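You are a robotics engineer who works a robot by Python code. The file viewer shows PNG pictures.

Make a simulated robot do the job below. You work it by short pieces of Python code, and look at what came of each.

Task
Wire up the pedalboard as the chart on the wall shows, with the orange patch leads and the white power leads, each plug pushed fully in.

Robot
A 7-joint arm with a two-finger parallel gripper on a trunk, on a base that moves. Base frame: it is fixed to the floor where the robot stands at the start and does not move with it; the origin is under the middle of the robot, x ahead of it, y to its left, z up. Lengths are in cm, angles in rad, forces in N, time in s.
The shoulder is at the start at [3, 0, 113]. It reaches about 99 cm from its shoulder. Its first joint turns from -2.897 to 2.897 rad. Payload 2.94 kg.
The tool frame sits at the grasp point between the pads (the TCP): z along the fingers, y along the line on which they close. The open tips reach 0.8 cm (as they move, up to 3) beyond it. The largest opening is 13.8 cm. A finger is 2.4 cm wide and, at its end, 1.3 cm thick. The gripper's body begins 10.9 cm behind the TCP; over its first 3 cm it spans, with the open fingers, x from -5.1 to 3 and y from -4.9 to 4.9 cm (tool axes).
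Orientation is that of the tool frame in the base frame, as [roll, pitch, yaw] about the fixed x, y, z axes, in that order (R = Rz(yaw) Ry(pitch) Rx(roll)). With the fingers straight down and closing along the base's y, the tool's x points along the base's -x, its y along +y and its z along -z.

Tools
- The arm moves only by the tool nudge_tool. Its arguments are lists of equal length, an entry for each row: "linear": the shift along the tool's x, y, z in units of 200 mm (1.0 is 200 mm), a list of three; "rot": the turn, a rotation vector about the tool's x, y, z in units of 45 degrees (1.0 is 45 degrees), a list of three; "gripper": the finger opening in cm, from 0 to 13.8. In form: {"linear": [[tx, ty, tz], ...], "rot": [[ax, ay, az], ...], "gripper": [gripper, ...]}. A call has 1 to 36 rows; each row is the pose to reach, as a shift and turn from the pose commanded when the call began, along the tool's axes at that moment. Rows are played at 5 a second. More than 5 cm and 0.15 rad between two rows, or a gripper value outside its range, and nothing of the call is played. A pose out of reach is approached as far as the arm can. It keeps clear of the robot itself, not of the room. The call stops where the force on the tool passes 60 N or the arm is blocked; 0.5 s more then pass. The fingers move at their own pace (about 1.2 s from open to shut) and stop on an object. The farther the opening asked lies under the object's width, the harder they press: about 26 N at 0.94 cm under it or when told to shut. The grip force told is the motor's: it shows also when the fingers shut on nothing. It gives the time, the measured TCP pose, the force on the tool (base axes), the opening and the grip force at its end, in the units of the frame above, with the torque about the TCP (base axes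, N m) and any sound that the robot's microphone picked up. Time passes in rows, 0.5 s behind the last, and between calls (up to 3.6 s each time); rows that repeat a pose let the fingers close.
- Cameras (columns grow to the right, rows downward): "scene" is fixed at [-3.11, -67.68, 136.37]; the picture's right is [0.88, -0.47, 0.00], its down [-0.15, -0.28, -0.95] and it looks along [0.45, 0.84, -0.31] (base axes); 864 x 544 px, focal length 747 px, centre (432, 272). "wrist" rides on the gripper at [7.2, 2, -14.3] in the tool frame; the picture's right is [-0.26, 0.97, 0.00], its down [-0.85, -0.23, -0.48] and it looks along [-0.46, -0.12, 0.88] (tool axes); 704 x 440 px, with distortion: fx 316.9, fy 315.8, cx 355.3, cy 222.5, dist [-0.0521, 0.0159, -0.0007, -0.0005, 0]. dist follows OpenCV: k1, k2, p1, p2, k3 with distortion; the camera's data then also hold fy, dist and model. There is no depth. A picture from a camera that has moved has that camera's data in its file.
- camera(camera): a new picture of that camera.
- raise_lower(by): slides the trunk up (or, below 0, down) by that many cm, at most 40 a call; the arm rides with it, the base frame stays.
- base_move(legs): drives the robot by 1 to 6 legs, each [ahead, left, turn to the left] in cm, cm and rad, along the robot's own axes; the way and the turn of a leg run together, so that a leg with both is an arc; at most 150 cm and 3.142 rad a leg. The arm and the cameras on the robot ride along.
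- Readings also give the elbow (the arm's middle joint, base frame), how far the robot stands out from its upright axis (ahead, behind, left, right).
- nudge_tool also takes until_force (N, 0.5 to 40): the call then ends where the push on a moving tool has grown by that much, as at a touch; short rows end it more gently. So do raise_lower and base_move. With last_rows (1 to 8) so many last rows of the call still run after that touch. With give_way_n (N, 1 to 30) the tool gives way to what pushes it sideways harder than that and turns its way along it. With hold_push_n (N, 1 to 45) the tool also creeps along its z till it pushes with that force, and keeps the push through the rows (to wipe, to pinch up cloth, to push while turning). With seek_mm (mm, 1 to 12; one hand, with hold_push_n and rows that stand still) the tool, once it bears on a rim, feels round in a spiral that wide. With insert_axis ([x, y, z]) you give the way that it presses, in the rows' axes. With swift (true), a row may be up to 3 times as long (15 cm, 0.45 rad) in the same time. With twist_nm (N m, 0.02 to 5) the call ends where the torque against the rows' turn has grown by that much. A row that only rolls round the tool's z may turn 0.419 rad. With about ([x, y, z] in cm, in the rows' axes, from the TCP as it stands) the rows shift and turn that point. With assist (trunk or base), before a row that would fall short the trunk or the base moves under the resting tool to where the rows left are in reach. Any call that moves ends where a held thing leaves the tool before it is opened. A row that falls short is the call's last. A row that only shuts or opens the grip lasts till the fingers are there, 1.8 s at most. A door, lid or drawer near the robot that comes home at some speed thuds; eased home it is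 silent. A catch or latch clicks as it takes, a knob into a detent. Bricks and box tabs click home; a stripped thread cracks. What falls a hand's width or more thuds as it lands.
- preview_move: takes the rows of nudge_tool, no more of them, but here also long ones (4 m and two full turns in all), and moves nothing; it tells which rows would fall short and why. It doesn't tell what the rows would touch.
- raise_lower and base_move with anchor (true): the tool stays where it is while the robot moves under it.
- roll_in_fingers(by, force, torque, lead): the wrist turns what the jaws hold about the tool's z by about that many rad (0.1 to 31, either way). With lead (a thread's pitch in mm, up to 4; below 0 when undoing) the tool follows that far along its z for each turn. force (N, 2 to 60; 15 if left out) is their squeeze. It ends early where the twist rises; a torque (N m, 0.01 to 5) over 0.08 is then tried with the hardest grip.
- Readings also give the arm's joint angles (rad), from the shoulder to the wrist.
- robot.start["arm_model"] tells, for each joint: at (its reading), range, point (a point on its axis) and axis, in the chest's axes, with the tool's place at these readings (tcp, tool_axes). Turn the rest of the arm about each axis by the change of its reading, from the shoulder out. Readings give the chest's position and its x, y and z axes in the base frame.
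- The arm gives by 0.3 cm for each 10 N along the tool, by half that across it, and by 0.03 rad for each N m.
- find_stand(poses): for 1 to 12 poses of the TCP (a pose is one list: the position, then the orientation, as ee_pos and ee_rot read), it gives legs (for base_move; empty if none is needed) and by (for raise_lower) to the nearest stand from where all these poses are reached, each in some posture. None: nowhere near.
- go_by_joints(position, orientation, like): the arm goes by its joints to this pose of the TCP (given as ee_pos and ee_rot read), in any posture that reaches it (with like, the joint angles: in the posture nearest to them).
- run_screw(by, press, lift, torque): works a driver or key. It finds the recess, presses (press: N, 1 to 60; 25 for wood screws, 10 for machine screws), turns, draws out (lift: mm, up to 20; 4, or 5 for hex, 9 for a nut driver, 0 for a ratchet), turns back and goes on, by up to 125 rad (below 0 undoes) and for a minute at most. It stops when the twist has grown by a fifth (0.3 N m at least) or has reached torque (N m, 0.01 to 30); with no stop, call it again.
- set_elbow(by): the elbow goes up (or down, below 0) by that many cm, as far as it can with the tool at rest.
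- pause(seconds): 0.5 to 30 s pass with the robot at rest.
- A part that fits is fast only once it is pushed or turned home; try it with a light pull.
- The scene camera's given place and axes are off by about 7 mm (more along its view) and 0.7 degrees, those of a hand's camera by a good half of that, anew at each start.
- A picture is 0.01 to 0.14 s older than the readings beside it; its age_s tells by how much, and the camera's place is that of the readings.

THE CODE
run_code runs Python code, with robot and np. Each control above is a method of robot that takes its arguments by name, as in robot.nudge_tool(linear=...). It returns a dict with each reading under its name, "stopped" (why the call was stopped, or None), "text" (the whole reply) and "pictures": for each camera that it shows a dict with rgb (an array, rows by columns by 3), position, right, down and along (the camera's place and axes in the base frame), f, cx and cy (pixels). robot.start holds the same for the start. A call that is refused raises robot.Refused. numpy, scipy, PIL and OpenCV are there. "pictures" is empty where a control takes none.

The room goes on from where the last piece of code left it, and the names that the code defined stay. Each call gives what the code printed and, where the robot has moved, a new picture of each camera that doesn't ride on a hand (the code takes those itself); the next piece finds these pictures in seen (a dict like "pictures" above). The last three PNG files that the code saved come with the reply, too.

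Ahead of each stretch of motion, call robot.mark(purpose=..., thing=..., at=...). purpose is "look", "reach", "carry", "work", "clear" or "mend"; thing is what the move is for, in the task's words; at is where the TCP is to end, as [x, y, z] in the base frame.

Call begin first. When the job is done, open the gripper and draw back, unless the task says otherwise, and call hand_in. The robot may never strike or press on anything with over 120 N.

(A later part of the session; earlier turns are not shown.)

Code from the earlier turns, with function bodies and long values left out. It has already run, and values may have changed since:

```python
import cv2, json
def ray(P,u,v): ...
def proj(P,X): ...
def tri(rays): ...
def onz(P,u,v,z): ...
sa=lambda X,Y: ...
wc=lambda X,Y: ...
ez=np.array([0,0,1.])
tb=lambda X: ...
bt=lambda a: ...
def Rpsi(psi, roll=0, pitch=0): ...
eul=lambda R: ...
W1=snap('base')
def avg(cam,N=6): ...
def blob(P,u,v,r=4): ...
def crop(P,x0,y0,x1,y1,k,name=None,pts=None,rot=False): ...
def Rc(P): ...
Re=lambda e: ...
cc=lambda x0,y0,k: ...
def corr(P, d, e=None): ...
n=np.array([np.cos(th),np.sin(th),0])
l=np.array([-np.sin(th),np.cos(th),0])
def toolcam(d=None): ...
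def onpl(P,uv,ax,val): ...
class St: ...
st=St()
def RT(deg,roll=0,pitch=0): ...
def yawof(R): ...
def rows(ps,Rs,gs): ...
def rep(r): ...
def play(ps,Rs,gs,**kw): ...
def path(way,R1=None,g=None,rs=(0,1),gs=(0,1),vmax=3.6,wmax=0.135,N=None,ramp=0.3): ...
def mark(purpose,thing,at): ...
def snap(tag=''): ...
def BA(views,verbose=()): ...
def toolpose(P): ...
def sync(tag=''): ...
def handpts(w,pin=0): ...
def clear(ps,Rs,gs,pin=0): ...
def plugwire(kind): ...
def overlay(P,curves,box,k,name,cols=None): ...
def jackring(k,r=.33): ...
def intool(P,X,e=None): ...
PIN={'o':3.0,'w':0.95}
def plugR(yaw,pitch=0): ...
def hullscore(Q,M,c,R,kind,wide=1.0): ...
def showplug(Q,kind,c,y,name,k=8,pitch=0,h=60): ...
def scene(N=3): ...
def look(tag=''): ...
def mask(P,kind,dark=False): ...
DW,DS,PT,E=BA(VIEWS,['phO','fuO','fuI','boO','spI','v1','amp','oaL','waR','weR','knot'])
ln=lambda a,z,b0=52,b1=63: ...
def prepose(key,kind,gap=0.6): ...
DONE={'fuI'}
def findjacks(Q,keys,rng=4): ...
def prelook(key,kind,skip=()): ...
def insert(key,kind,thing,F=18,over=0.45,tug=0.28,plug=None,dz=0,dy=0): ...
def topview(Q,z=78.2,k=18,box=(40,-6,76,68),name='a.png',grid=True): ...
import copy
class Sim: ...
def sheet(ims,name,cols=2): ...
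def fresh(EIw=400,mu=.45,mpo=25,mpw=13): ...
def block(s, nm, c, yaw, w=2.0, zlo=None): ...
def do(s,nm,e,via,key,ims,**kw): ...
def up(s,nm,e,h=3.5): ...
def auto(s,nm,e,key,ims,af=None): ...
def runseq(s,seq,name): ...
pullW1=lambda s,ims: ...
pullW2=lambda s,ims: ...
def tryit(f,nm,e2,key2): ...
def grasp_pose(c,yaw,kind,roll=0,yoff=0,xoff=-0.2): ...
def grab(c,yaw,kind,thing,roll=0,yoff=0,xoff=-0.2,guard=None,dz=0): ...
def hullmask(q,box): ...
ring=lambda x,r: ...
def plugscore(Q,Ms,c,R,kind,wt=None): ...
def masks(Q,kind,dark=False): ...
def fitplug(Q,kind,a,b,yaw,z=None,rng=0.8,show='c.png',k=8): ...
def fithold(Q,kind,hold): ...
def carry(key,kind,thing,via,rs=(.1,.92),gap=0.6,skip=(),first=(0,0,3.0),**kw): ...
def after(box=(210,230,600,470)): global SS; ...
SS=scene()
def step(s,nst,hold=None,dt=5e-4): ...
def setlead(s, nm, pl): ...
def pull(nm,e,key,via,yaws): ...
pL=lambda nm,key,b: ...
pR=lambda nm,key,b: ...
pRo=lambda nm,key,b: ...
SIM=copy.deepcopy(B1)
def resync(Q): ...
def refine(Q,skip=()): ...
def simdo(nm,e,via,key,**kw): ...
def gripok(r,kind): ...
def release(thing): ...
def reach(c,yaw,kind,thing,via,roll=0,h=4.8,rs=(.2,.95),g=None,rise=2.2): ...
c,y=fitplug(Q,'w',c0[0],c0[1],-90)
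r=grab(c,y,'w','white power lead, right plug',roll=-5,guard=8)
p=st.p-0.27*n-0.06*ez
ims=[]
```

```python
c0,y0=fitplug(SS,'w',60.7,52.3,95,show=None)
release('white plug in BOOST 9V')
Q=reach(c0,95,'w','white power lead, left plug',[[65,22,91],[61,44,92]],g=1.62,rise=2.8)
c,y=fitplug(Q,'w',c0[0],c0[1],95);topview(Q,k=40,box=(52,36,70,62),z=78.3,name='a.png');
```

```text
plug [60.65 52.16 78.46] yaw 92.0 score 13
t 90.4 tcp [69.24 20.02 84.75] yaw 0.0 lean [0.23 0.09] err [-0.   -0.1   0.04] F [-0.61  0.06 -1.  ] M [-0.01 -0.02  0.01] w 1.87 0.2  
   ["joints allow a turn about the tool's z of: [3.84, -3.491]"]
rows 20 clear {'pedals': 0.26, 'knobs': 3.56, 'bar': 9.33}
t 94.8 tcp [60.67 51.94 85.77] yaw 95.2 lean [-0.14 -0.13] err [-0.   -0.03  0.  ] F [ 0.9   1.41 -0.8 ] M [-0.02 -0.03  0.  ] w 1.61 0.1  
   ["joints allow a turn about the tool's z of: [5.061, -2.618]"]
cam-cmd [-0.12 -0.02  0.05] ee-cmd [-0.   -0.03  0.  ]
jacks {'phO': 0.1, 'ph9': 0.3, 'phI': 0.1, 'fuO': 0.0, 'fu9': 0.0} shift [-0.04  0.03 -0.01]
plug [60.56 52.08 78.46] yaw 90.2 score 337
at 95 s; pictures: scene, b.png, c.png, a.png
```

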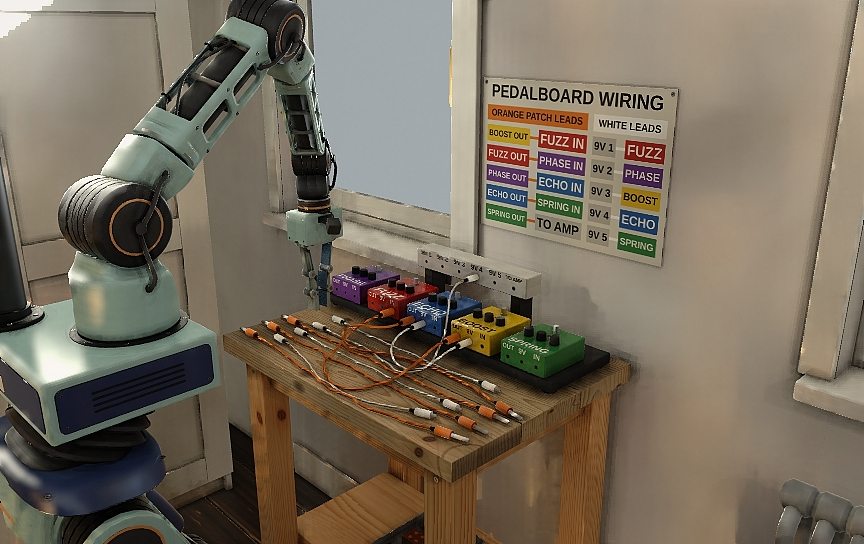

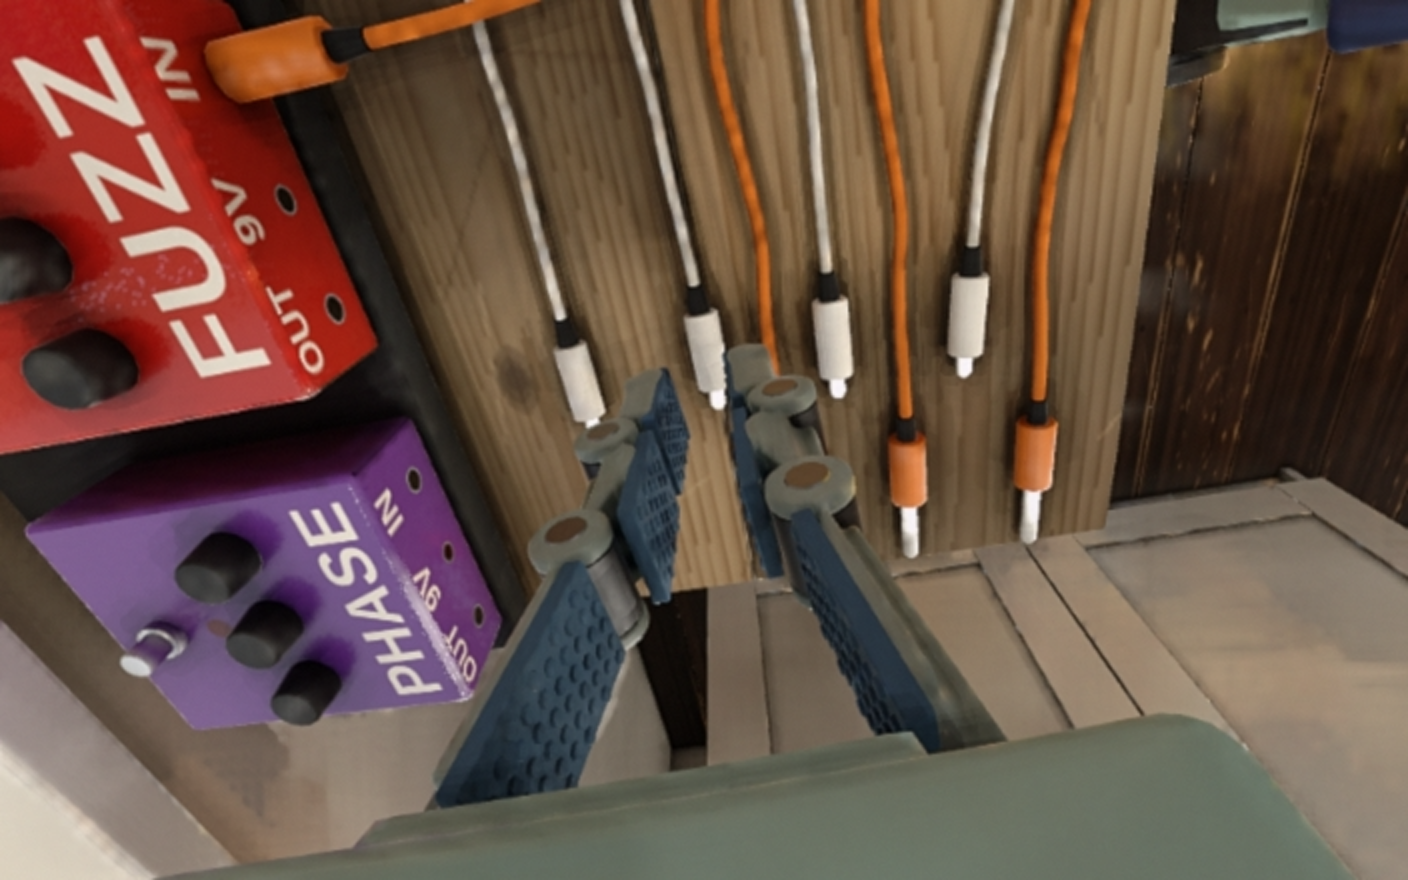

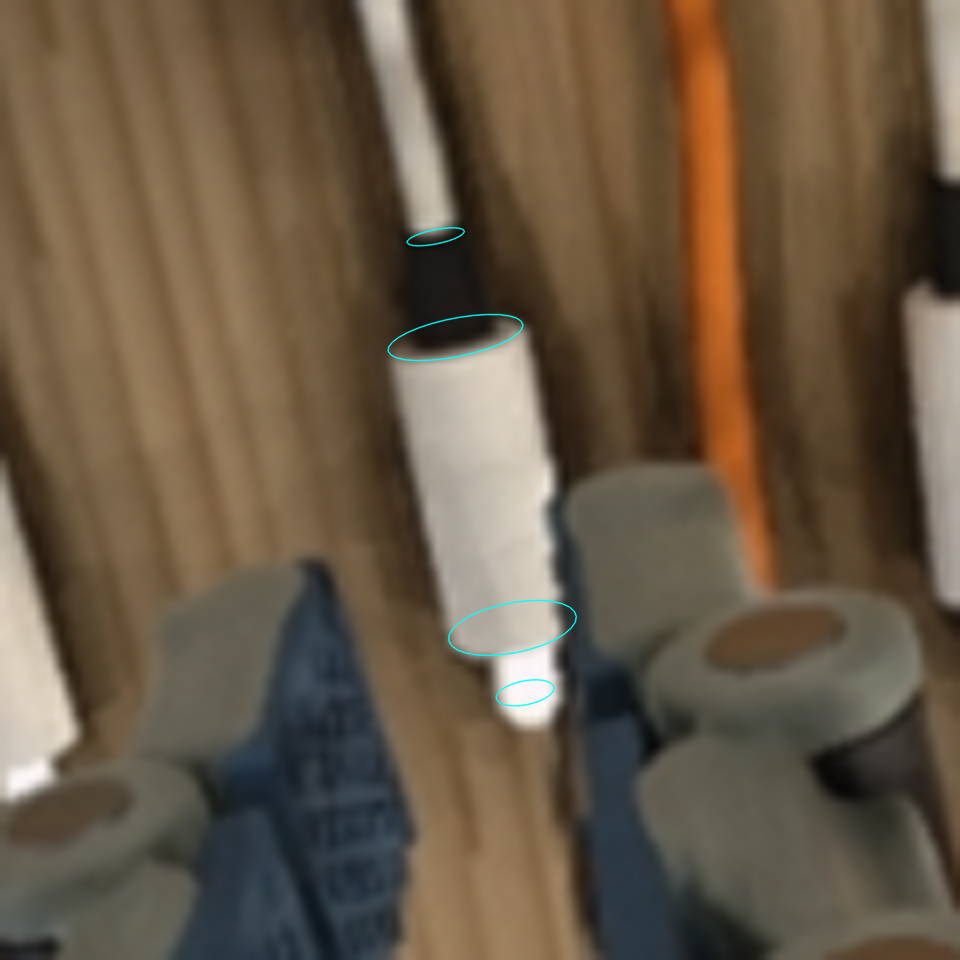

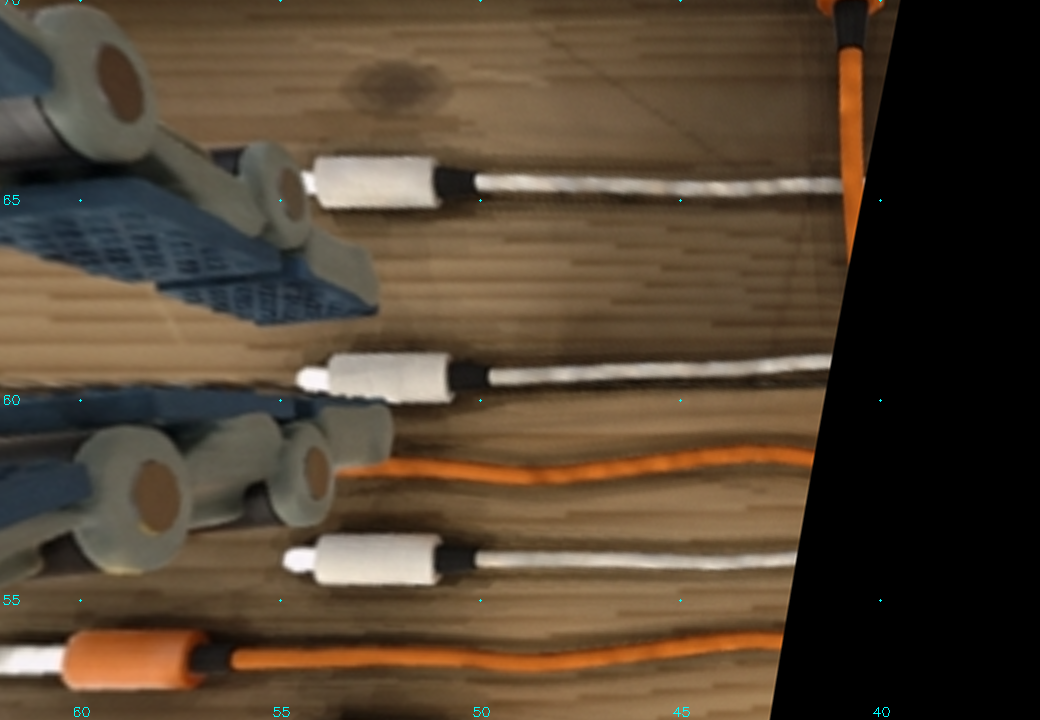

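```python
def insert(key,kind,thing,F=18,over=0.45,plug=None,dz=0,dy=0):
    pin=PIN[kind];plug=np.array([st.seen[0]+(0.02 if kind=='o' else -0.04),0,st.hold[2]]) if plug is None else np.array(plug)
    R1=RT(0)@getattr(st,'tilt',np.eye(3));jw=st.p+st.R@st.jt
    pe=jw-1.4*n-R1@plug+dz*ez+dy*l;d=(pe-st.p)@n;gap=d-pin
    lat=pe-st.p-n*d;print('travel %.2f gap %.2f side'%(d,gap),tb(lat))
    s=[max(gap-0.25,0.05)]
    while s[-1]<d+over-1e-6: s.append(min(s[-1]+(0.45 if s[-1]<d-0.5 else 0.25),d+over))
    ps=[st.p+lat+n*x for x in s];mark('work',thing,tb(pe));st.pe=pe
    r=play(ps,[R1]*len(ps),[st.g]*len(ps),until_force=F);past=(np.array(r['ee_pos'])-pe)@n;print('past home by %.2f'%past)
    ok='snap' in r['text'] or 'click' in r['text']
    if ok and not r['stopped']:
        back=over-0.6*np.clip(past,-.15,.15)+0.24
        p=st.p-back*n;r=play([st.p-back*n*.6,p,p],[R1]*3,[st.g]*3);DONE.add(key)
    return ok
_grab=grab
def grab(*a,**k):
    r=_grab(*a,**k);P=snap('grip');dz=0.3*(r['ee_pos'][2]-st.p[2])+0.3*(toolpose(P)[0][2]-st.p[2]);st.hold[2]+=dz;print('hold',st.hold);crop(P,260,140,460,340,4,'a.png');return r
r=grab(c,y,'w','white power lead, left plug',xoff=-0.35)
if gripok(r,'w'):
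    via=[[59.5,42,89],[71,35.4,91]]
    Q=carry('v3','w','white power lead to 9V 3',via,first=(0,0,3.3));simdo('wb','L',[up(SIM,'wb','L')]+via,'v3')
```

```text
rows 5 clear {'pedals': 7.2, 'knobs': 10.18, 'bar': 17.63}
t 97.3 tcp [60.66 51.77 80.92] yaw 90.0 lean [-0.15 -0.17] err [ 0.1   0.04 -0.05] F [-0.22 -0.04  0.6 ] M [ 0.02 -0.01  0.05] w 1.22 25.8  
   ['mean force: [0.1, -0.01, 0.02]', "joints allow a turn about the tool's z of: [4.887, -2.618]"]
hold [-0.35  0.    2.53]
rows 17 clear {'pedals': 3.75, 'knobs': 1.7, 'bar': 0.65}
t 101.2 tcp [79.77 34.61 91.67] yaw -0.0 lean [ 0.17 -0.03] err [-0.09 -0.1  -0.08] F [-0.96  0.26  0.  ] M [-0.01 -0.01 -0.01] w 1.22 25.6  
   ["joints allow a turn about the tool's z of: [3.142, -3.491]"]
cam-cmd [-0.11 -0.2  -0.03] ee-cmd [-0.09 -0.1  -0.08]
jacks {'v1': 0.1, 'v2': 0.2, 'v5': 0.7, 'amp': 0.3} shift [-0.09  0.03  0.04]
jack in tool [-3.45  0.08  2.55] hold [-0.35  0.    2.53] seen [-0.37 -0.02  2.53]
wb L from [60.67 52.01 78.49] yaw 106 pitch 4 {} -> v3 {} {} | other [69.54 20.08 82.06] yaw -0
at 101 s; pictures: scene, a.png, c.png, b.png
```

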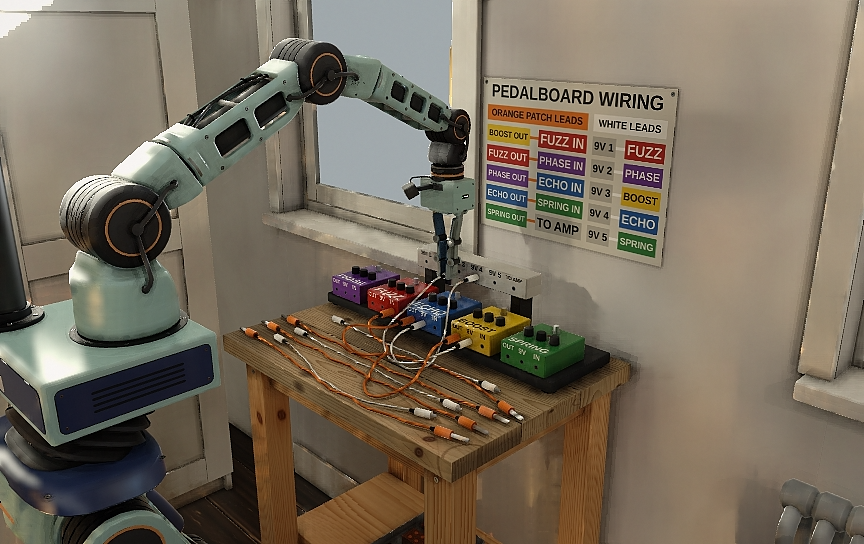

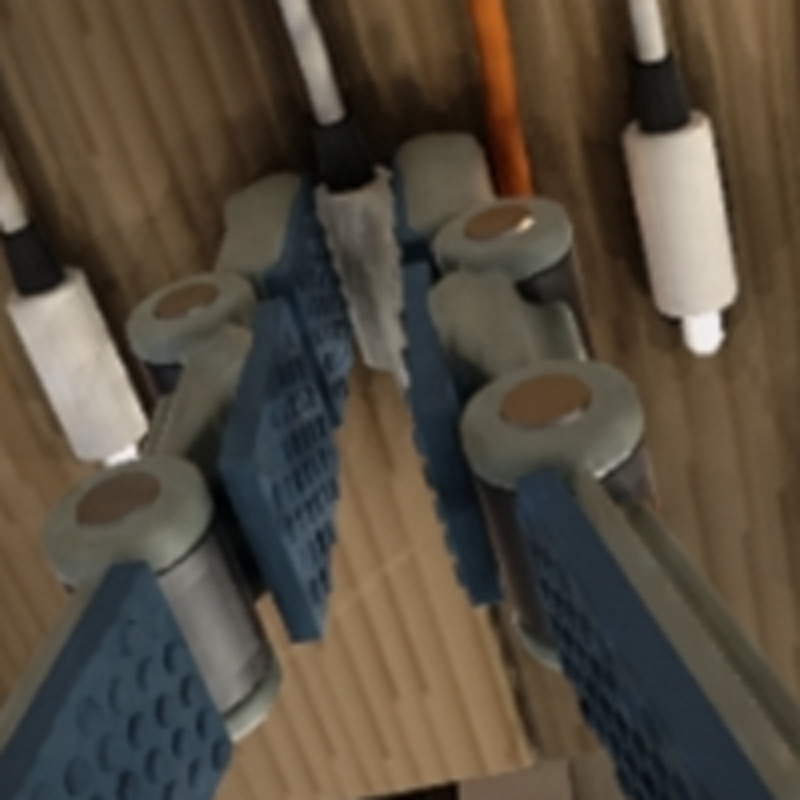

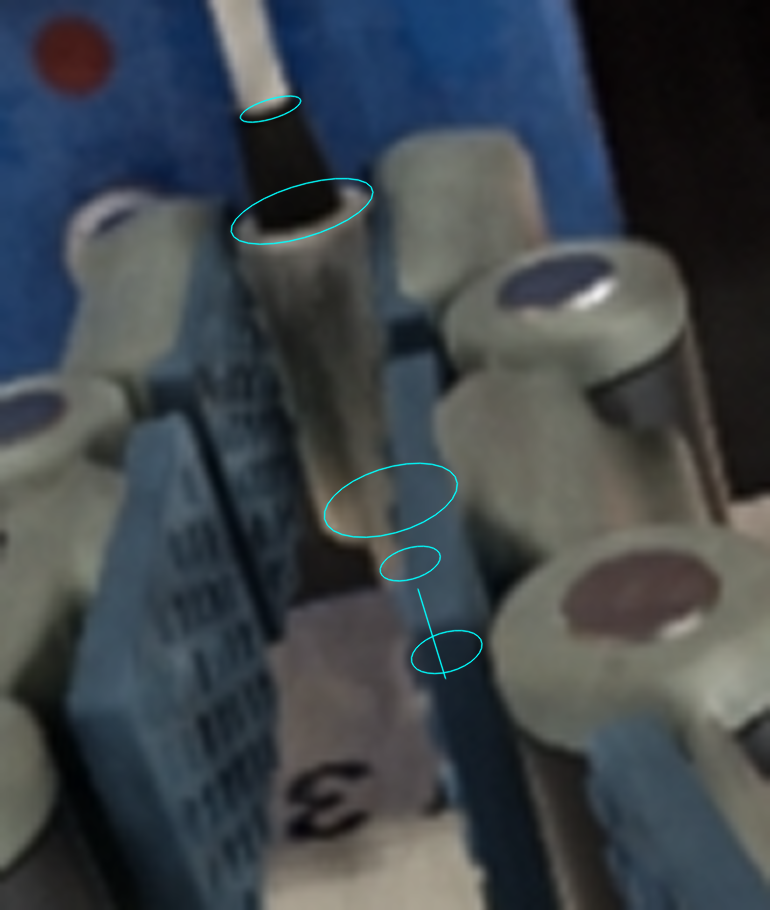

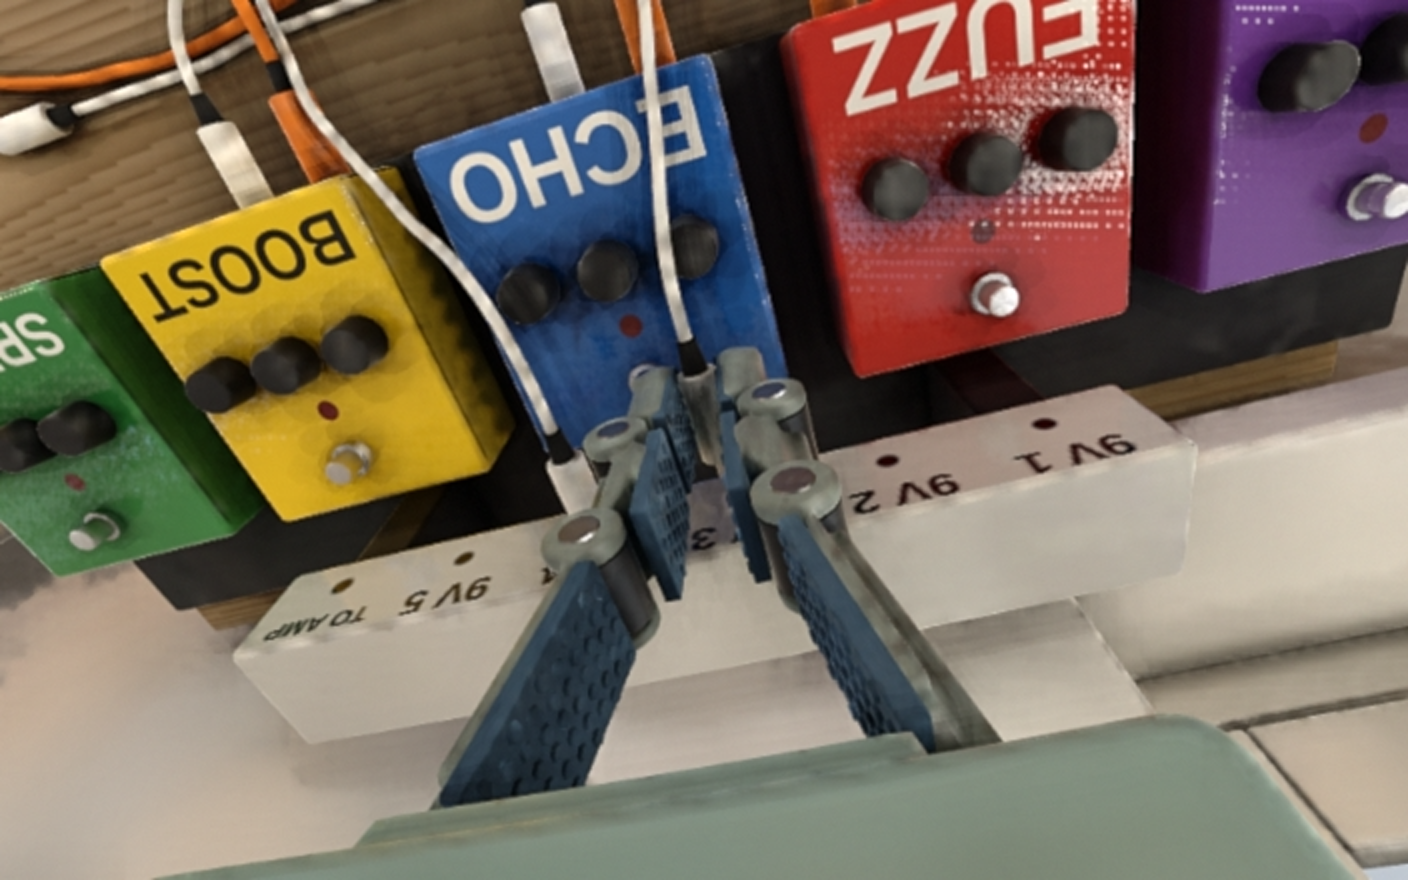

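```python
insert('v3','w','white plug into 9V 3');after();SIM.onscene(SS,(210,230,600,470),4,'c.png')
```

```text
travel 1.65 gap 0.70 side [ 0.    0.07 -0.01]
t 102.8 tcp [81.54 34.71 91.6 ] yaw -0.0 lean [-0.8   0.21] err [-0.25 -0.01 -0.15] F [-10.81  -0.89  -0.3 ] M [ 0.01  0.22 -0.01] w 1.22 26.3  
   ["joints allow a turn about the tool's z of: [3.142, -3.316]", 'heard: snap']
past home by 0.20
t 103.4 tcp [81.5  34.71 91.57] yaw -0.0 lean [0.   0.32] err [ 0.3  -0.   -0.18] F [ 2.73 -0.64 -2.7 ] M [ 0.   -0.03 -0.03] w 1.22 25.6  
   ["joints allow a turn about the tool's z of: [3.142, -3.316]"]
at 103 s; pictures: scene, a.png, b.png, c.png
```

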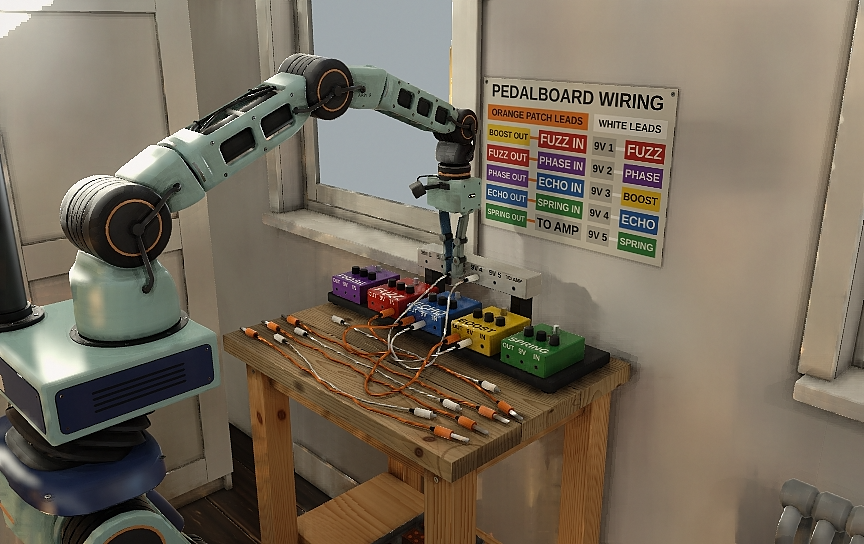

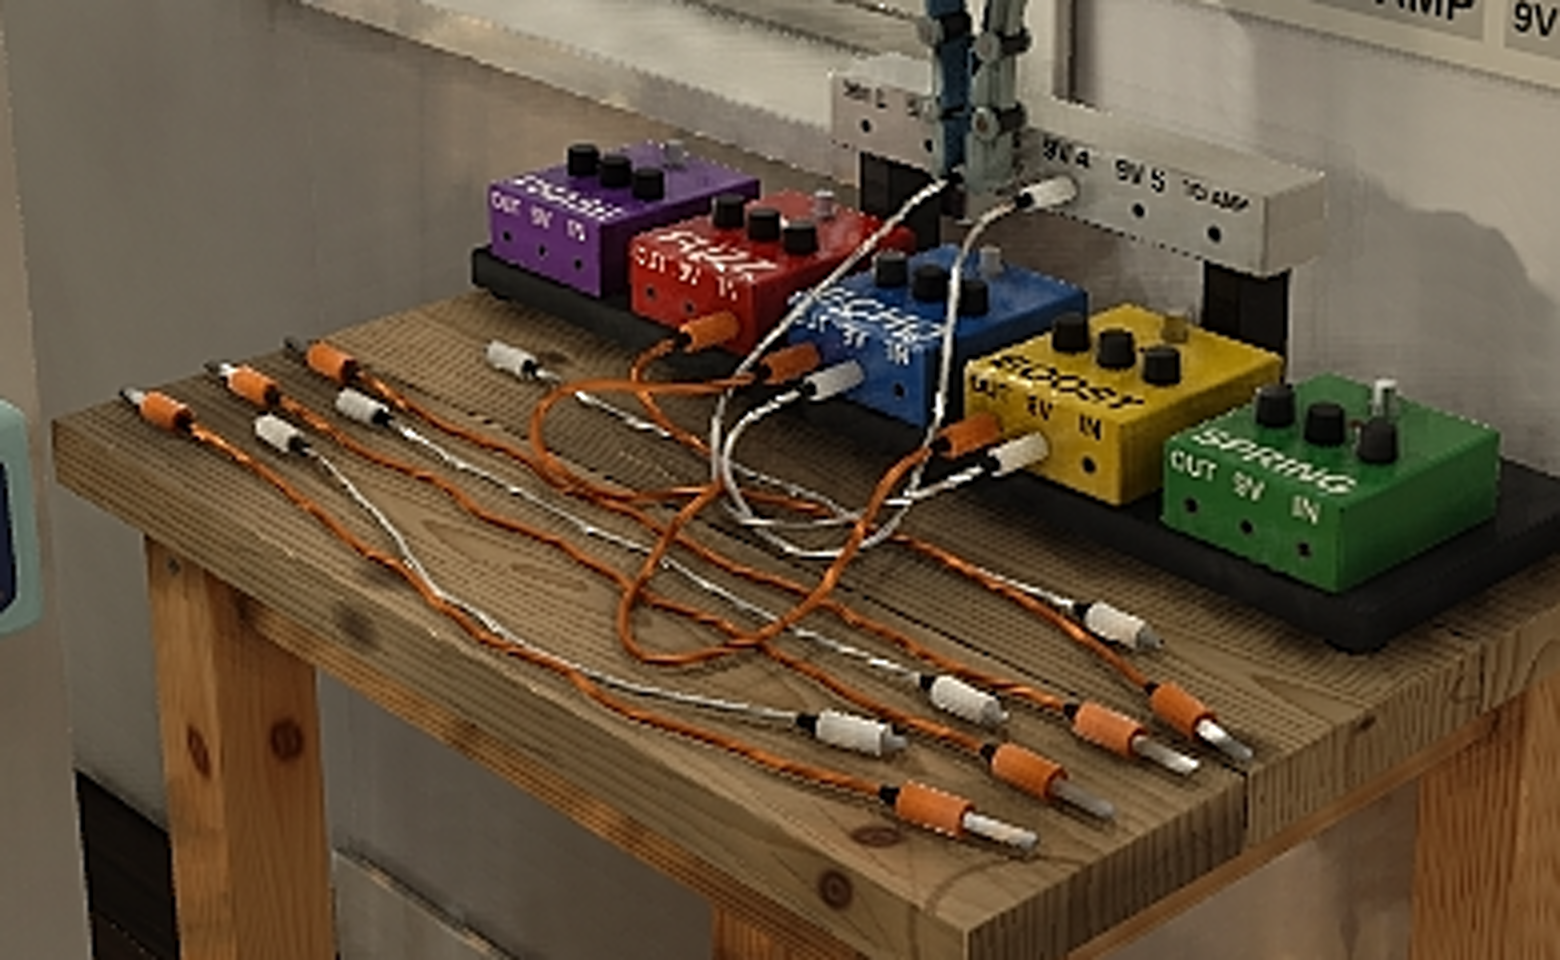

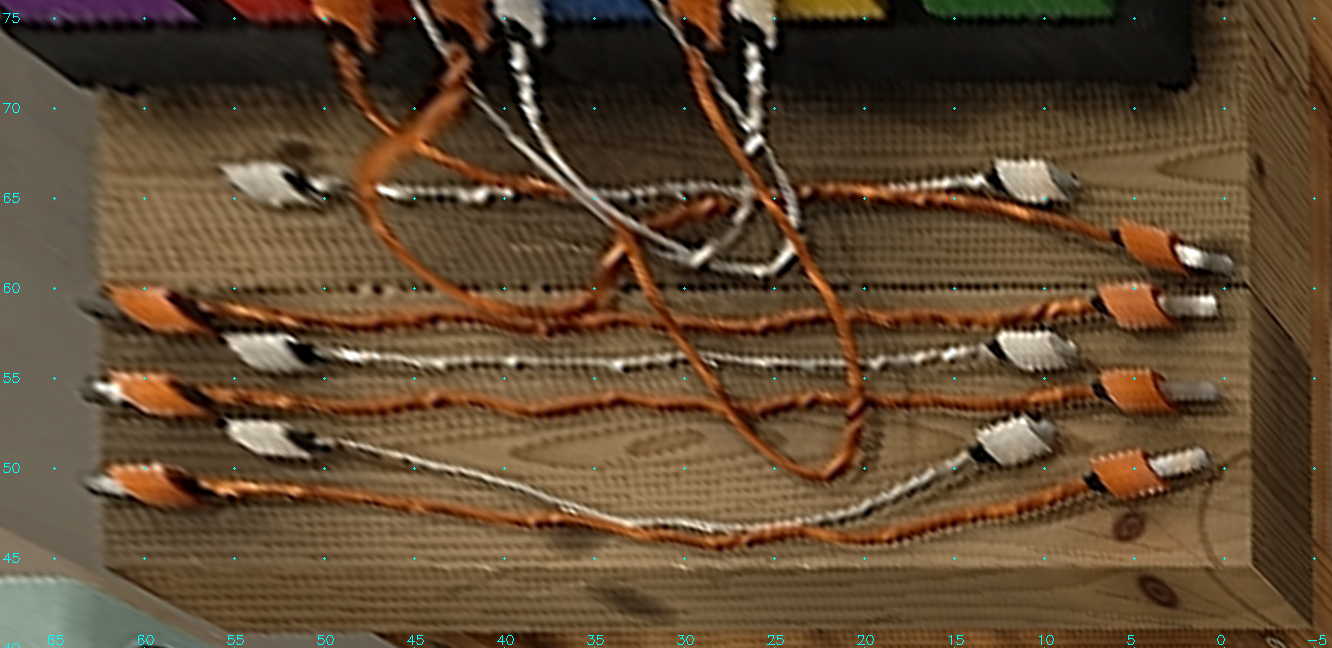

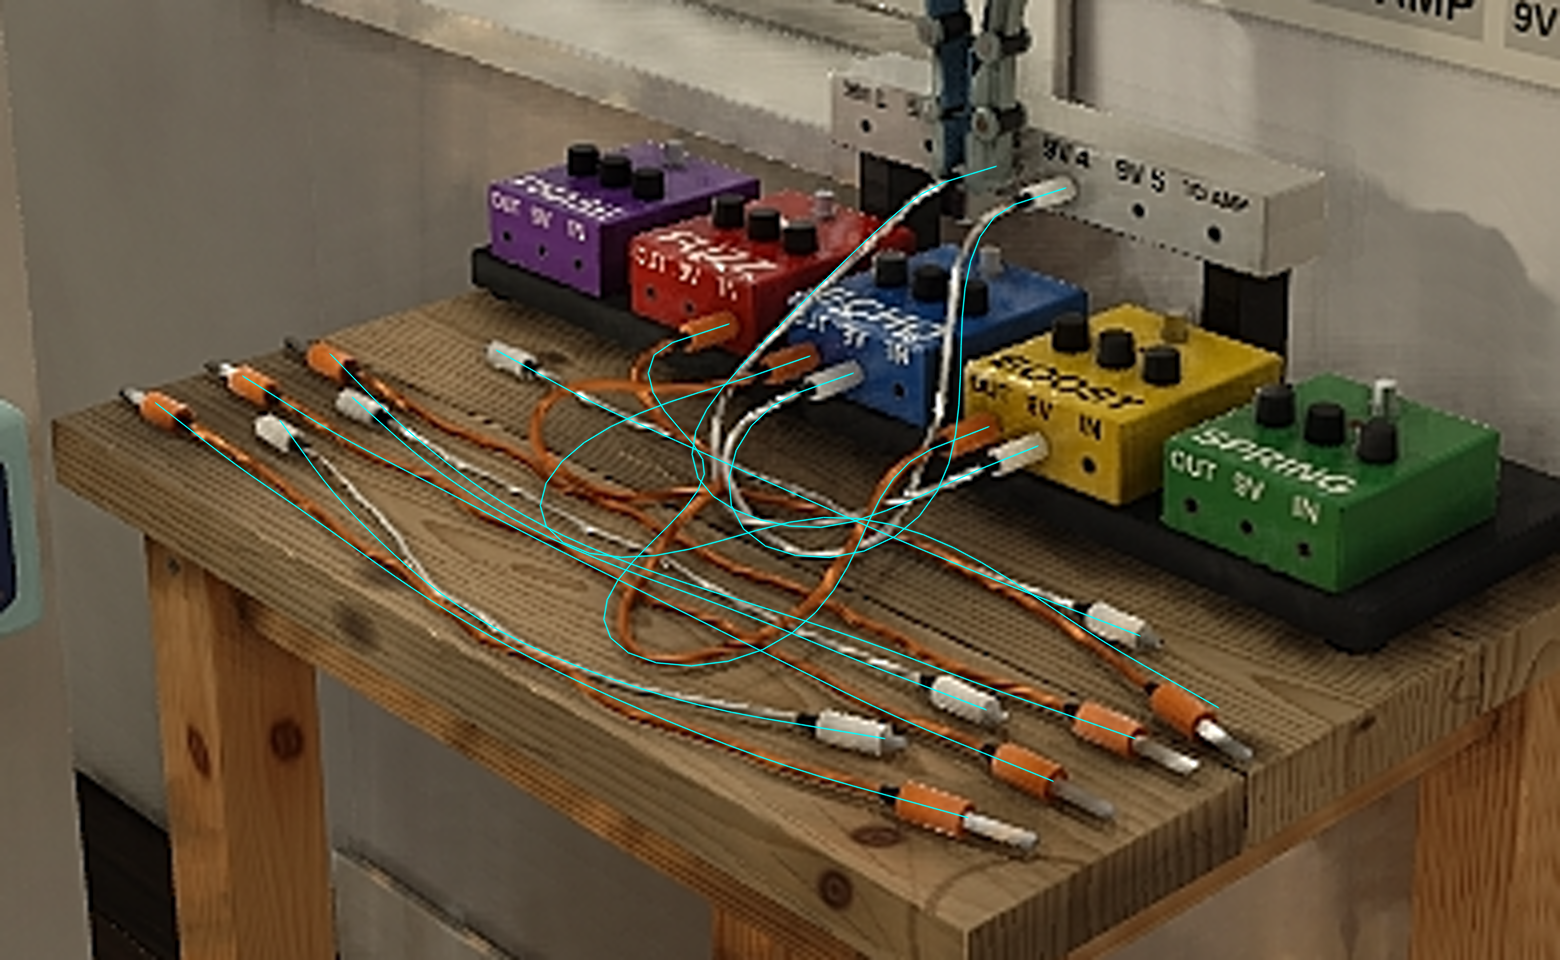

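```python
print('cupboard foot',[tb(onz(corr(W1,DW),*wc(*p),0)) for p in[(1128,200),(1400,272)]])
for nm,a in(('wc',56.1),):setlead(SIM,nm,[(a,10.2),(a-.1,31),(a,52.4)])
setlead(SIM,'oc',[(58.45,4.3),(58.2,31),(58.45,58.3)]);setlead(SIM,'od',[(53.8,4.3),(53.6,31),(53.8,58.3)])
i=SIM.idx['ob'][3:-3];SIM.X[i,2]=np.maximum(SIM.X[i,2],np.where(SIM.X[i,1]>18,78.75,0));SIM.step(800)
release('white plug in 9V 3')
c0=np.array([65.47,52.43,78.46])
Q=reach(c0,90,'w','white power lead, left plug',[[76,40,95],[67,49.5,91.5]],g=1.62)
c,y=fitplug(Q,'w',c0[0],c0[1],90)
```

```text
cupboard foot [array([ 73.48, 123.08,   0.  ]), array([ 99.91, 176.85,   0.  ])]
t 104.3 tcp [81.34 34.68 91.75] yaw -0.0 lean [0.   0.32] err [ 0.03 -0.01  0.  ] F [-0.13 -0.48  1.1 ] M [ 0.02 -0.01 -0.02] w 1.96 0.0  
   ["joints allow a turn about the tool's z of: [3.142, -3.316]"]
rows 19 clear {'pedals': 2.29, 'knobs': 2.2, 'bar': 0.24}
t 108.5 tcp [65.68 52.36 85.78] yaw 90.0 lean [0.09 0.06] err [0.21 0.13 0.01] F [ 0.32 -0.71  0.4 ] M [-0.04  0.    0.03] w 1.55 0.1  
   ["joints allow a turn about the tool's z of: [4.887, -2.443]"]
cam-cmd [0.06 0.1  0.02] ee-cmd [0.21 0.13 0.01]
jacks {'fuO': 0.1, 'fu9': 0.1} shift [-0.03 -0.01 -0.02]
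plug [65.41 52.39 78.46] yaw 89.6 score 263
at 108 s; pictures: scene, b.png, c.png
```

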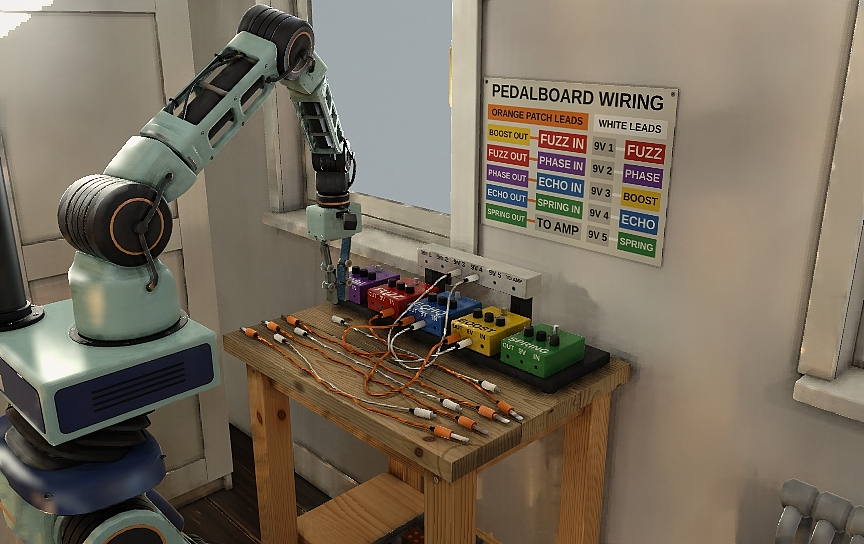

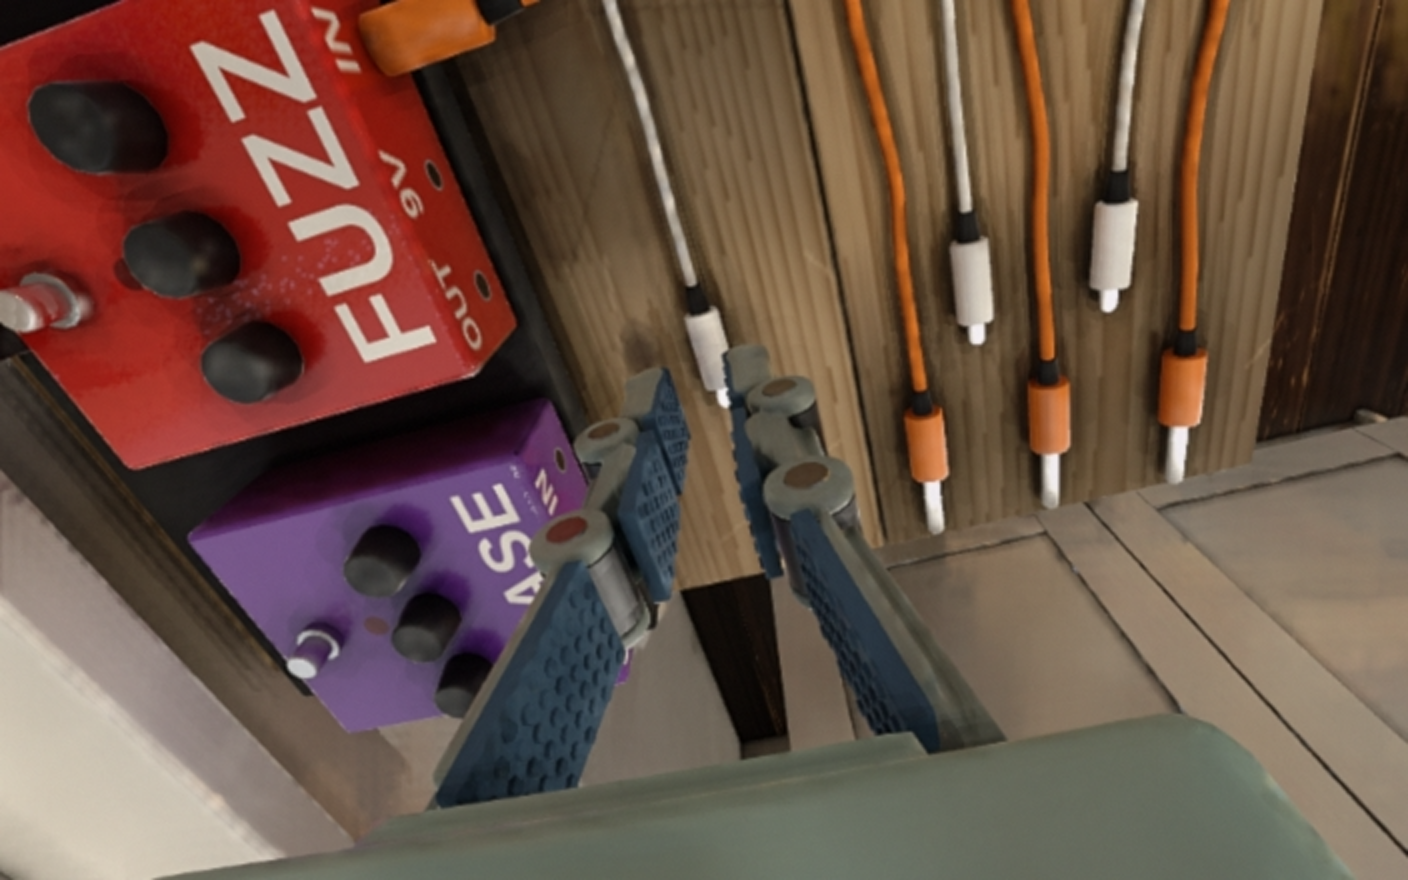

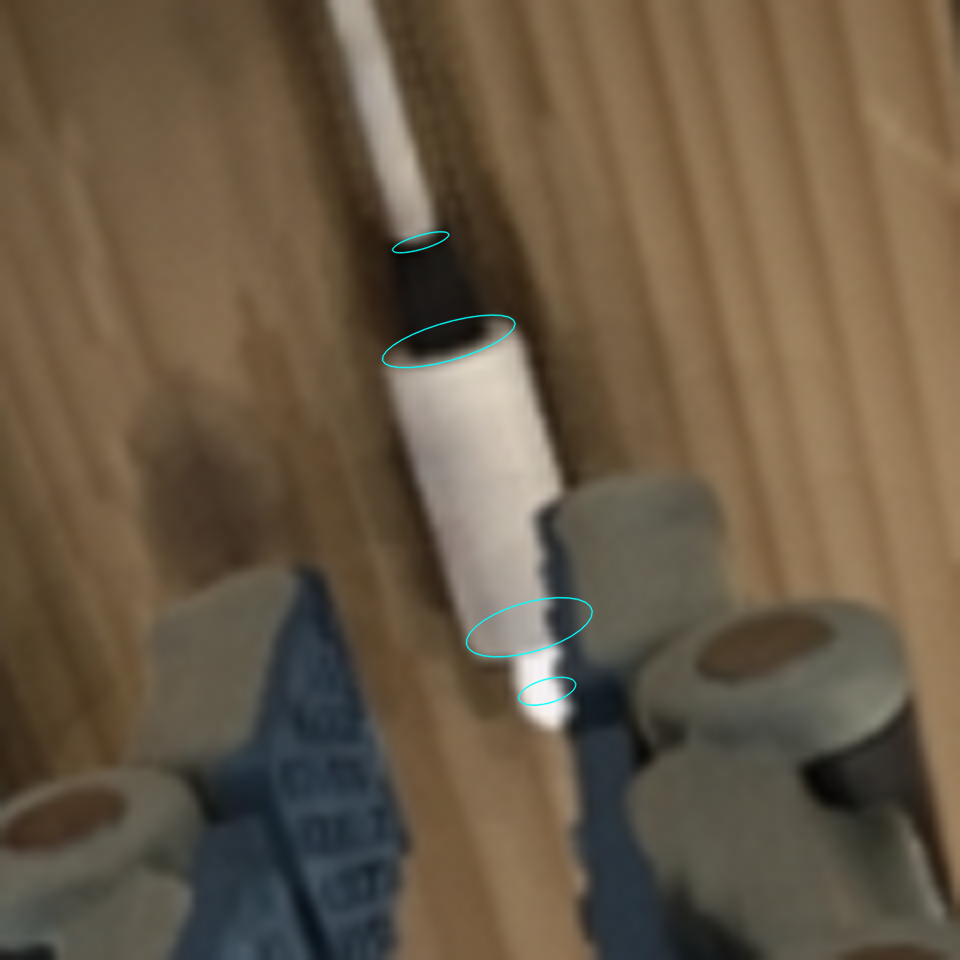

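```python
cW,yW=c,y;ims=[];outs=[]
for apex in([62,73,107],[62,74,110],[63,70,112]):
    for back,yw in(([[64,57,105],[73,41,94]],[40,0]),([[68,56,100],[75,41.5,92]],[35,0]),([[61,52,108],[71,39,96]],[30,0])):
        s_=copy.deepcopy(SIM);do(s_,'wa','L',[up(s_,'wa','L')+[0,1.5,0],[64,65,94],apex]+back,'v2',ims,yaws=[90,88,80]+yw);c2,y2,p2=s_.pose('wa','R');print('    ',p2.round(),block(s_,'wa',c2,y2,1.6));outs.append(s_)
sheet([cv2.resize(i,None,fx=.9,fy=.9,interpolation=cv2.INTER_AREA) for i in ims],'a.png',3)
```

```text
wa L from [65.47 52.37 78.49] yaw 90 pitch 4 {} -> v2 {} {} | other [64.04 49.05 78.48] yaw 38
     2.0 {}
wa L from [65.47 52.37 78.49] yaw 90 pitch 4 {} -> v2 {} {} | other [63.58 45.3  78.5 ] yaw -76
     5.0 {}
wa L from [65.47 52.37 78.49] yaw 90 pitch 4 {} -> v2 {} {} | other [62.8  47.36 78.46] yaw 39
     1.0 {}
wa L from [65.47 52.37 78.49] yaw 90 pitch 4 {} -> v2 {} {} | other [63.07 53.64 78.47] yaw 52
     1.0 {}
wa L from [65.47 52.37 78.49] yaw 90 pitch 4 {} -> v2 {} {} | other [63.65 50.67 78.48] yaw 47
     3.0 {}
wa L from [65.47 52.37 78.49] yaw 90 pitch 4 {} -> v2 {} {} | other [61.67 50.32 78.46] yaw 48
     0.0 {}
wa L from [65.47 52.37 78.49] yaw 90 pitch 4 {} -> v2 {} {} | other [63.88 51.47 78.47] yaw 43
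     2.0 {}
wa L from [65.47 52.37 78.49] yaw 90 pitch 4 {} -> v2 {} {} | other [64.13 48.4  78.49] yaw 38
     4.0 {}
wa L from [65.47 52.37 78.49] yaw 90 pitch 4 {} -> v2 {} {} | other [62.46 49.04 78.46] yaw 44
     0.0 {}
at 108 s; pictures: a.png
```

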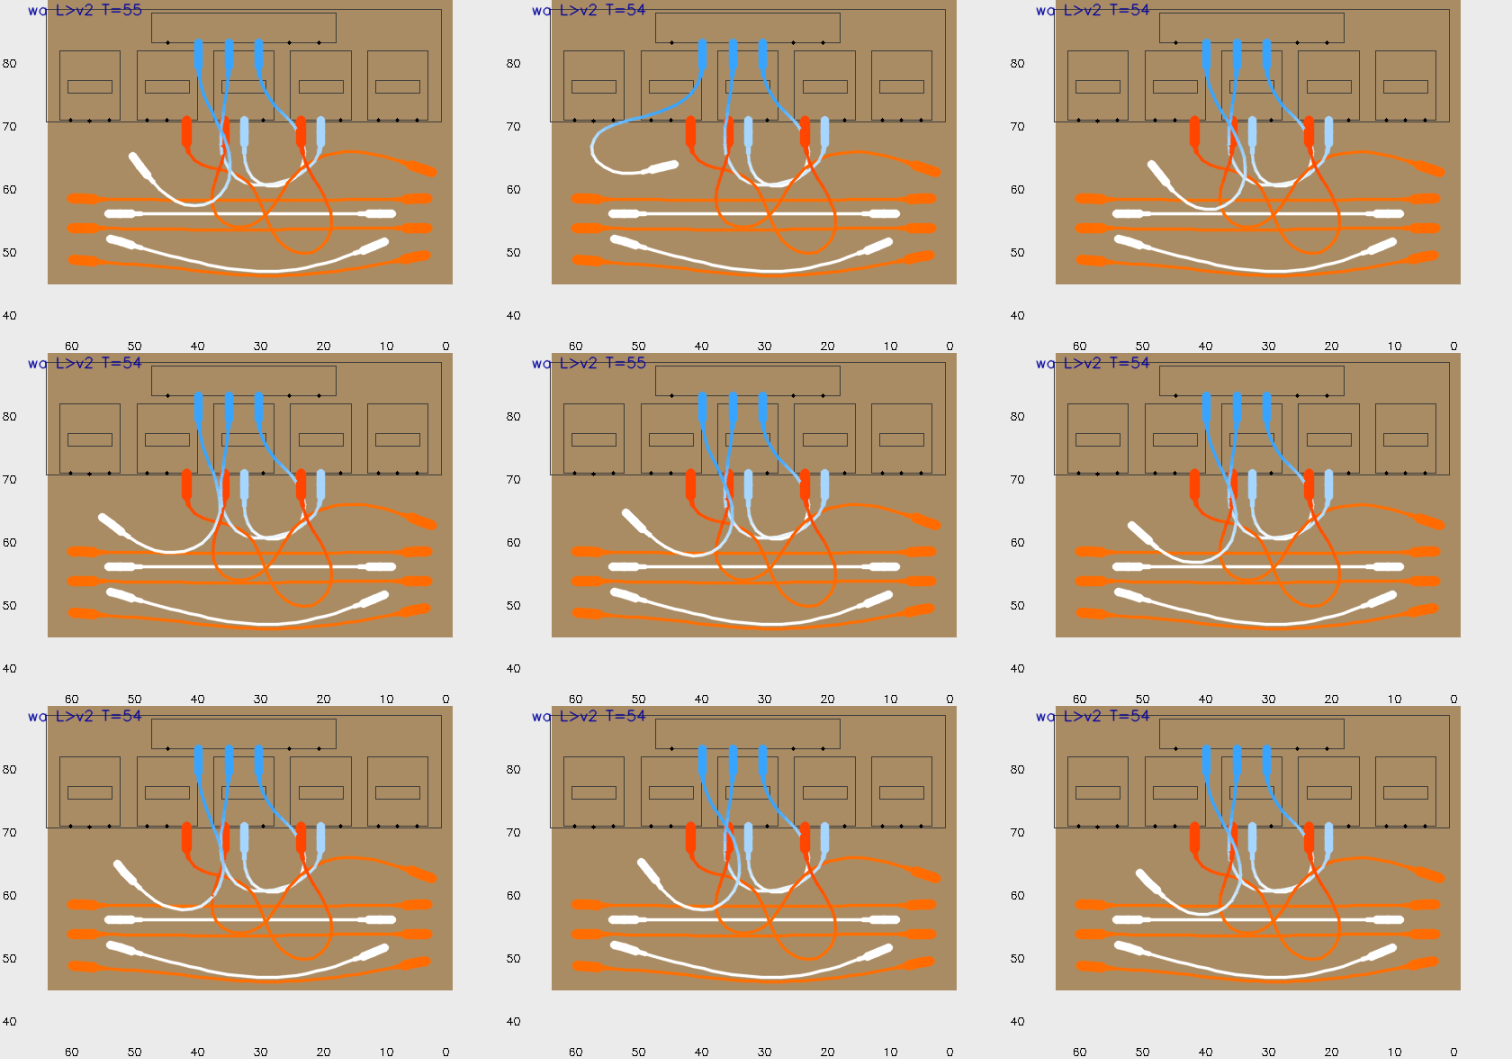

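```python
r=grab(cW,yW,'w','white power lead, left plug',xoff=-0.35)
if gripok(r,'w'):
    here=tb(st.p);hz=[0,0,st.hold[2]];apex=np.array([62,73.7,110])+hz
    pl=path([here+[0,1.5,3.3],np.array([64,65,94])+hz,apex],RT(80),rs=(.4,1),vmax=3.0);clear(*pl,pin=2.6)
    pv=robot.preview_move(**rows(*pl))['text'];print(pv)
    if 'every row' in pv:
        mark('carry','white power lead, drawn out from under the others',apex);play(*pl)
        SS=scene();crop(SS,190,140,600,470,4,'b.png');P=snap();crop(P,0,0,704,440,2,'c.png')
```

```text
rows 5 clear {'pedals': 2.37, 'knobs': 5.87, 'bar': 12.88}
t 110.6 tcp [65.47 51.99 80.9 ] yaw 89.5 lean [-0.32 -0.23] err [ 0.06 -0.05 -0.07] F [ 0.63  0.04 -0.8 ] M [0.02 0.   0.03] w 1.19 25.9  
   ['mean force: [0.22, 0.13, 0.15]', "joints allow a turn about the tool's z of: [4.887, -2.618]"]
hold [-0.35  0.    2.51]
rows 19 clear {'pedals': 2.53, 'knobs': 6.03, 'bar': 12.89}
every row is in reach
t 114.7 tcp [ 62.18  73.74 112.6 ] yaw 79.8 lean [-0.33  0.  ] err [0.18 0.04 0.09] F [ 0.17 -0.15  0.1 ] M [0.03 0.02 0.  ] w 1.19 26.2  
   ["joints allow a turn about the tool's z of: [3.665, -2.618]"]
at 115 s; pictures: scene, a.png, b.png, c.png
```

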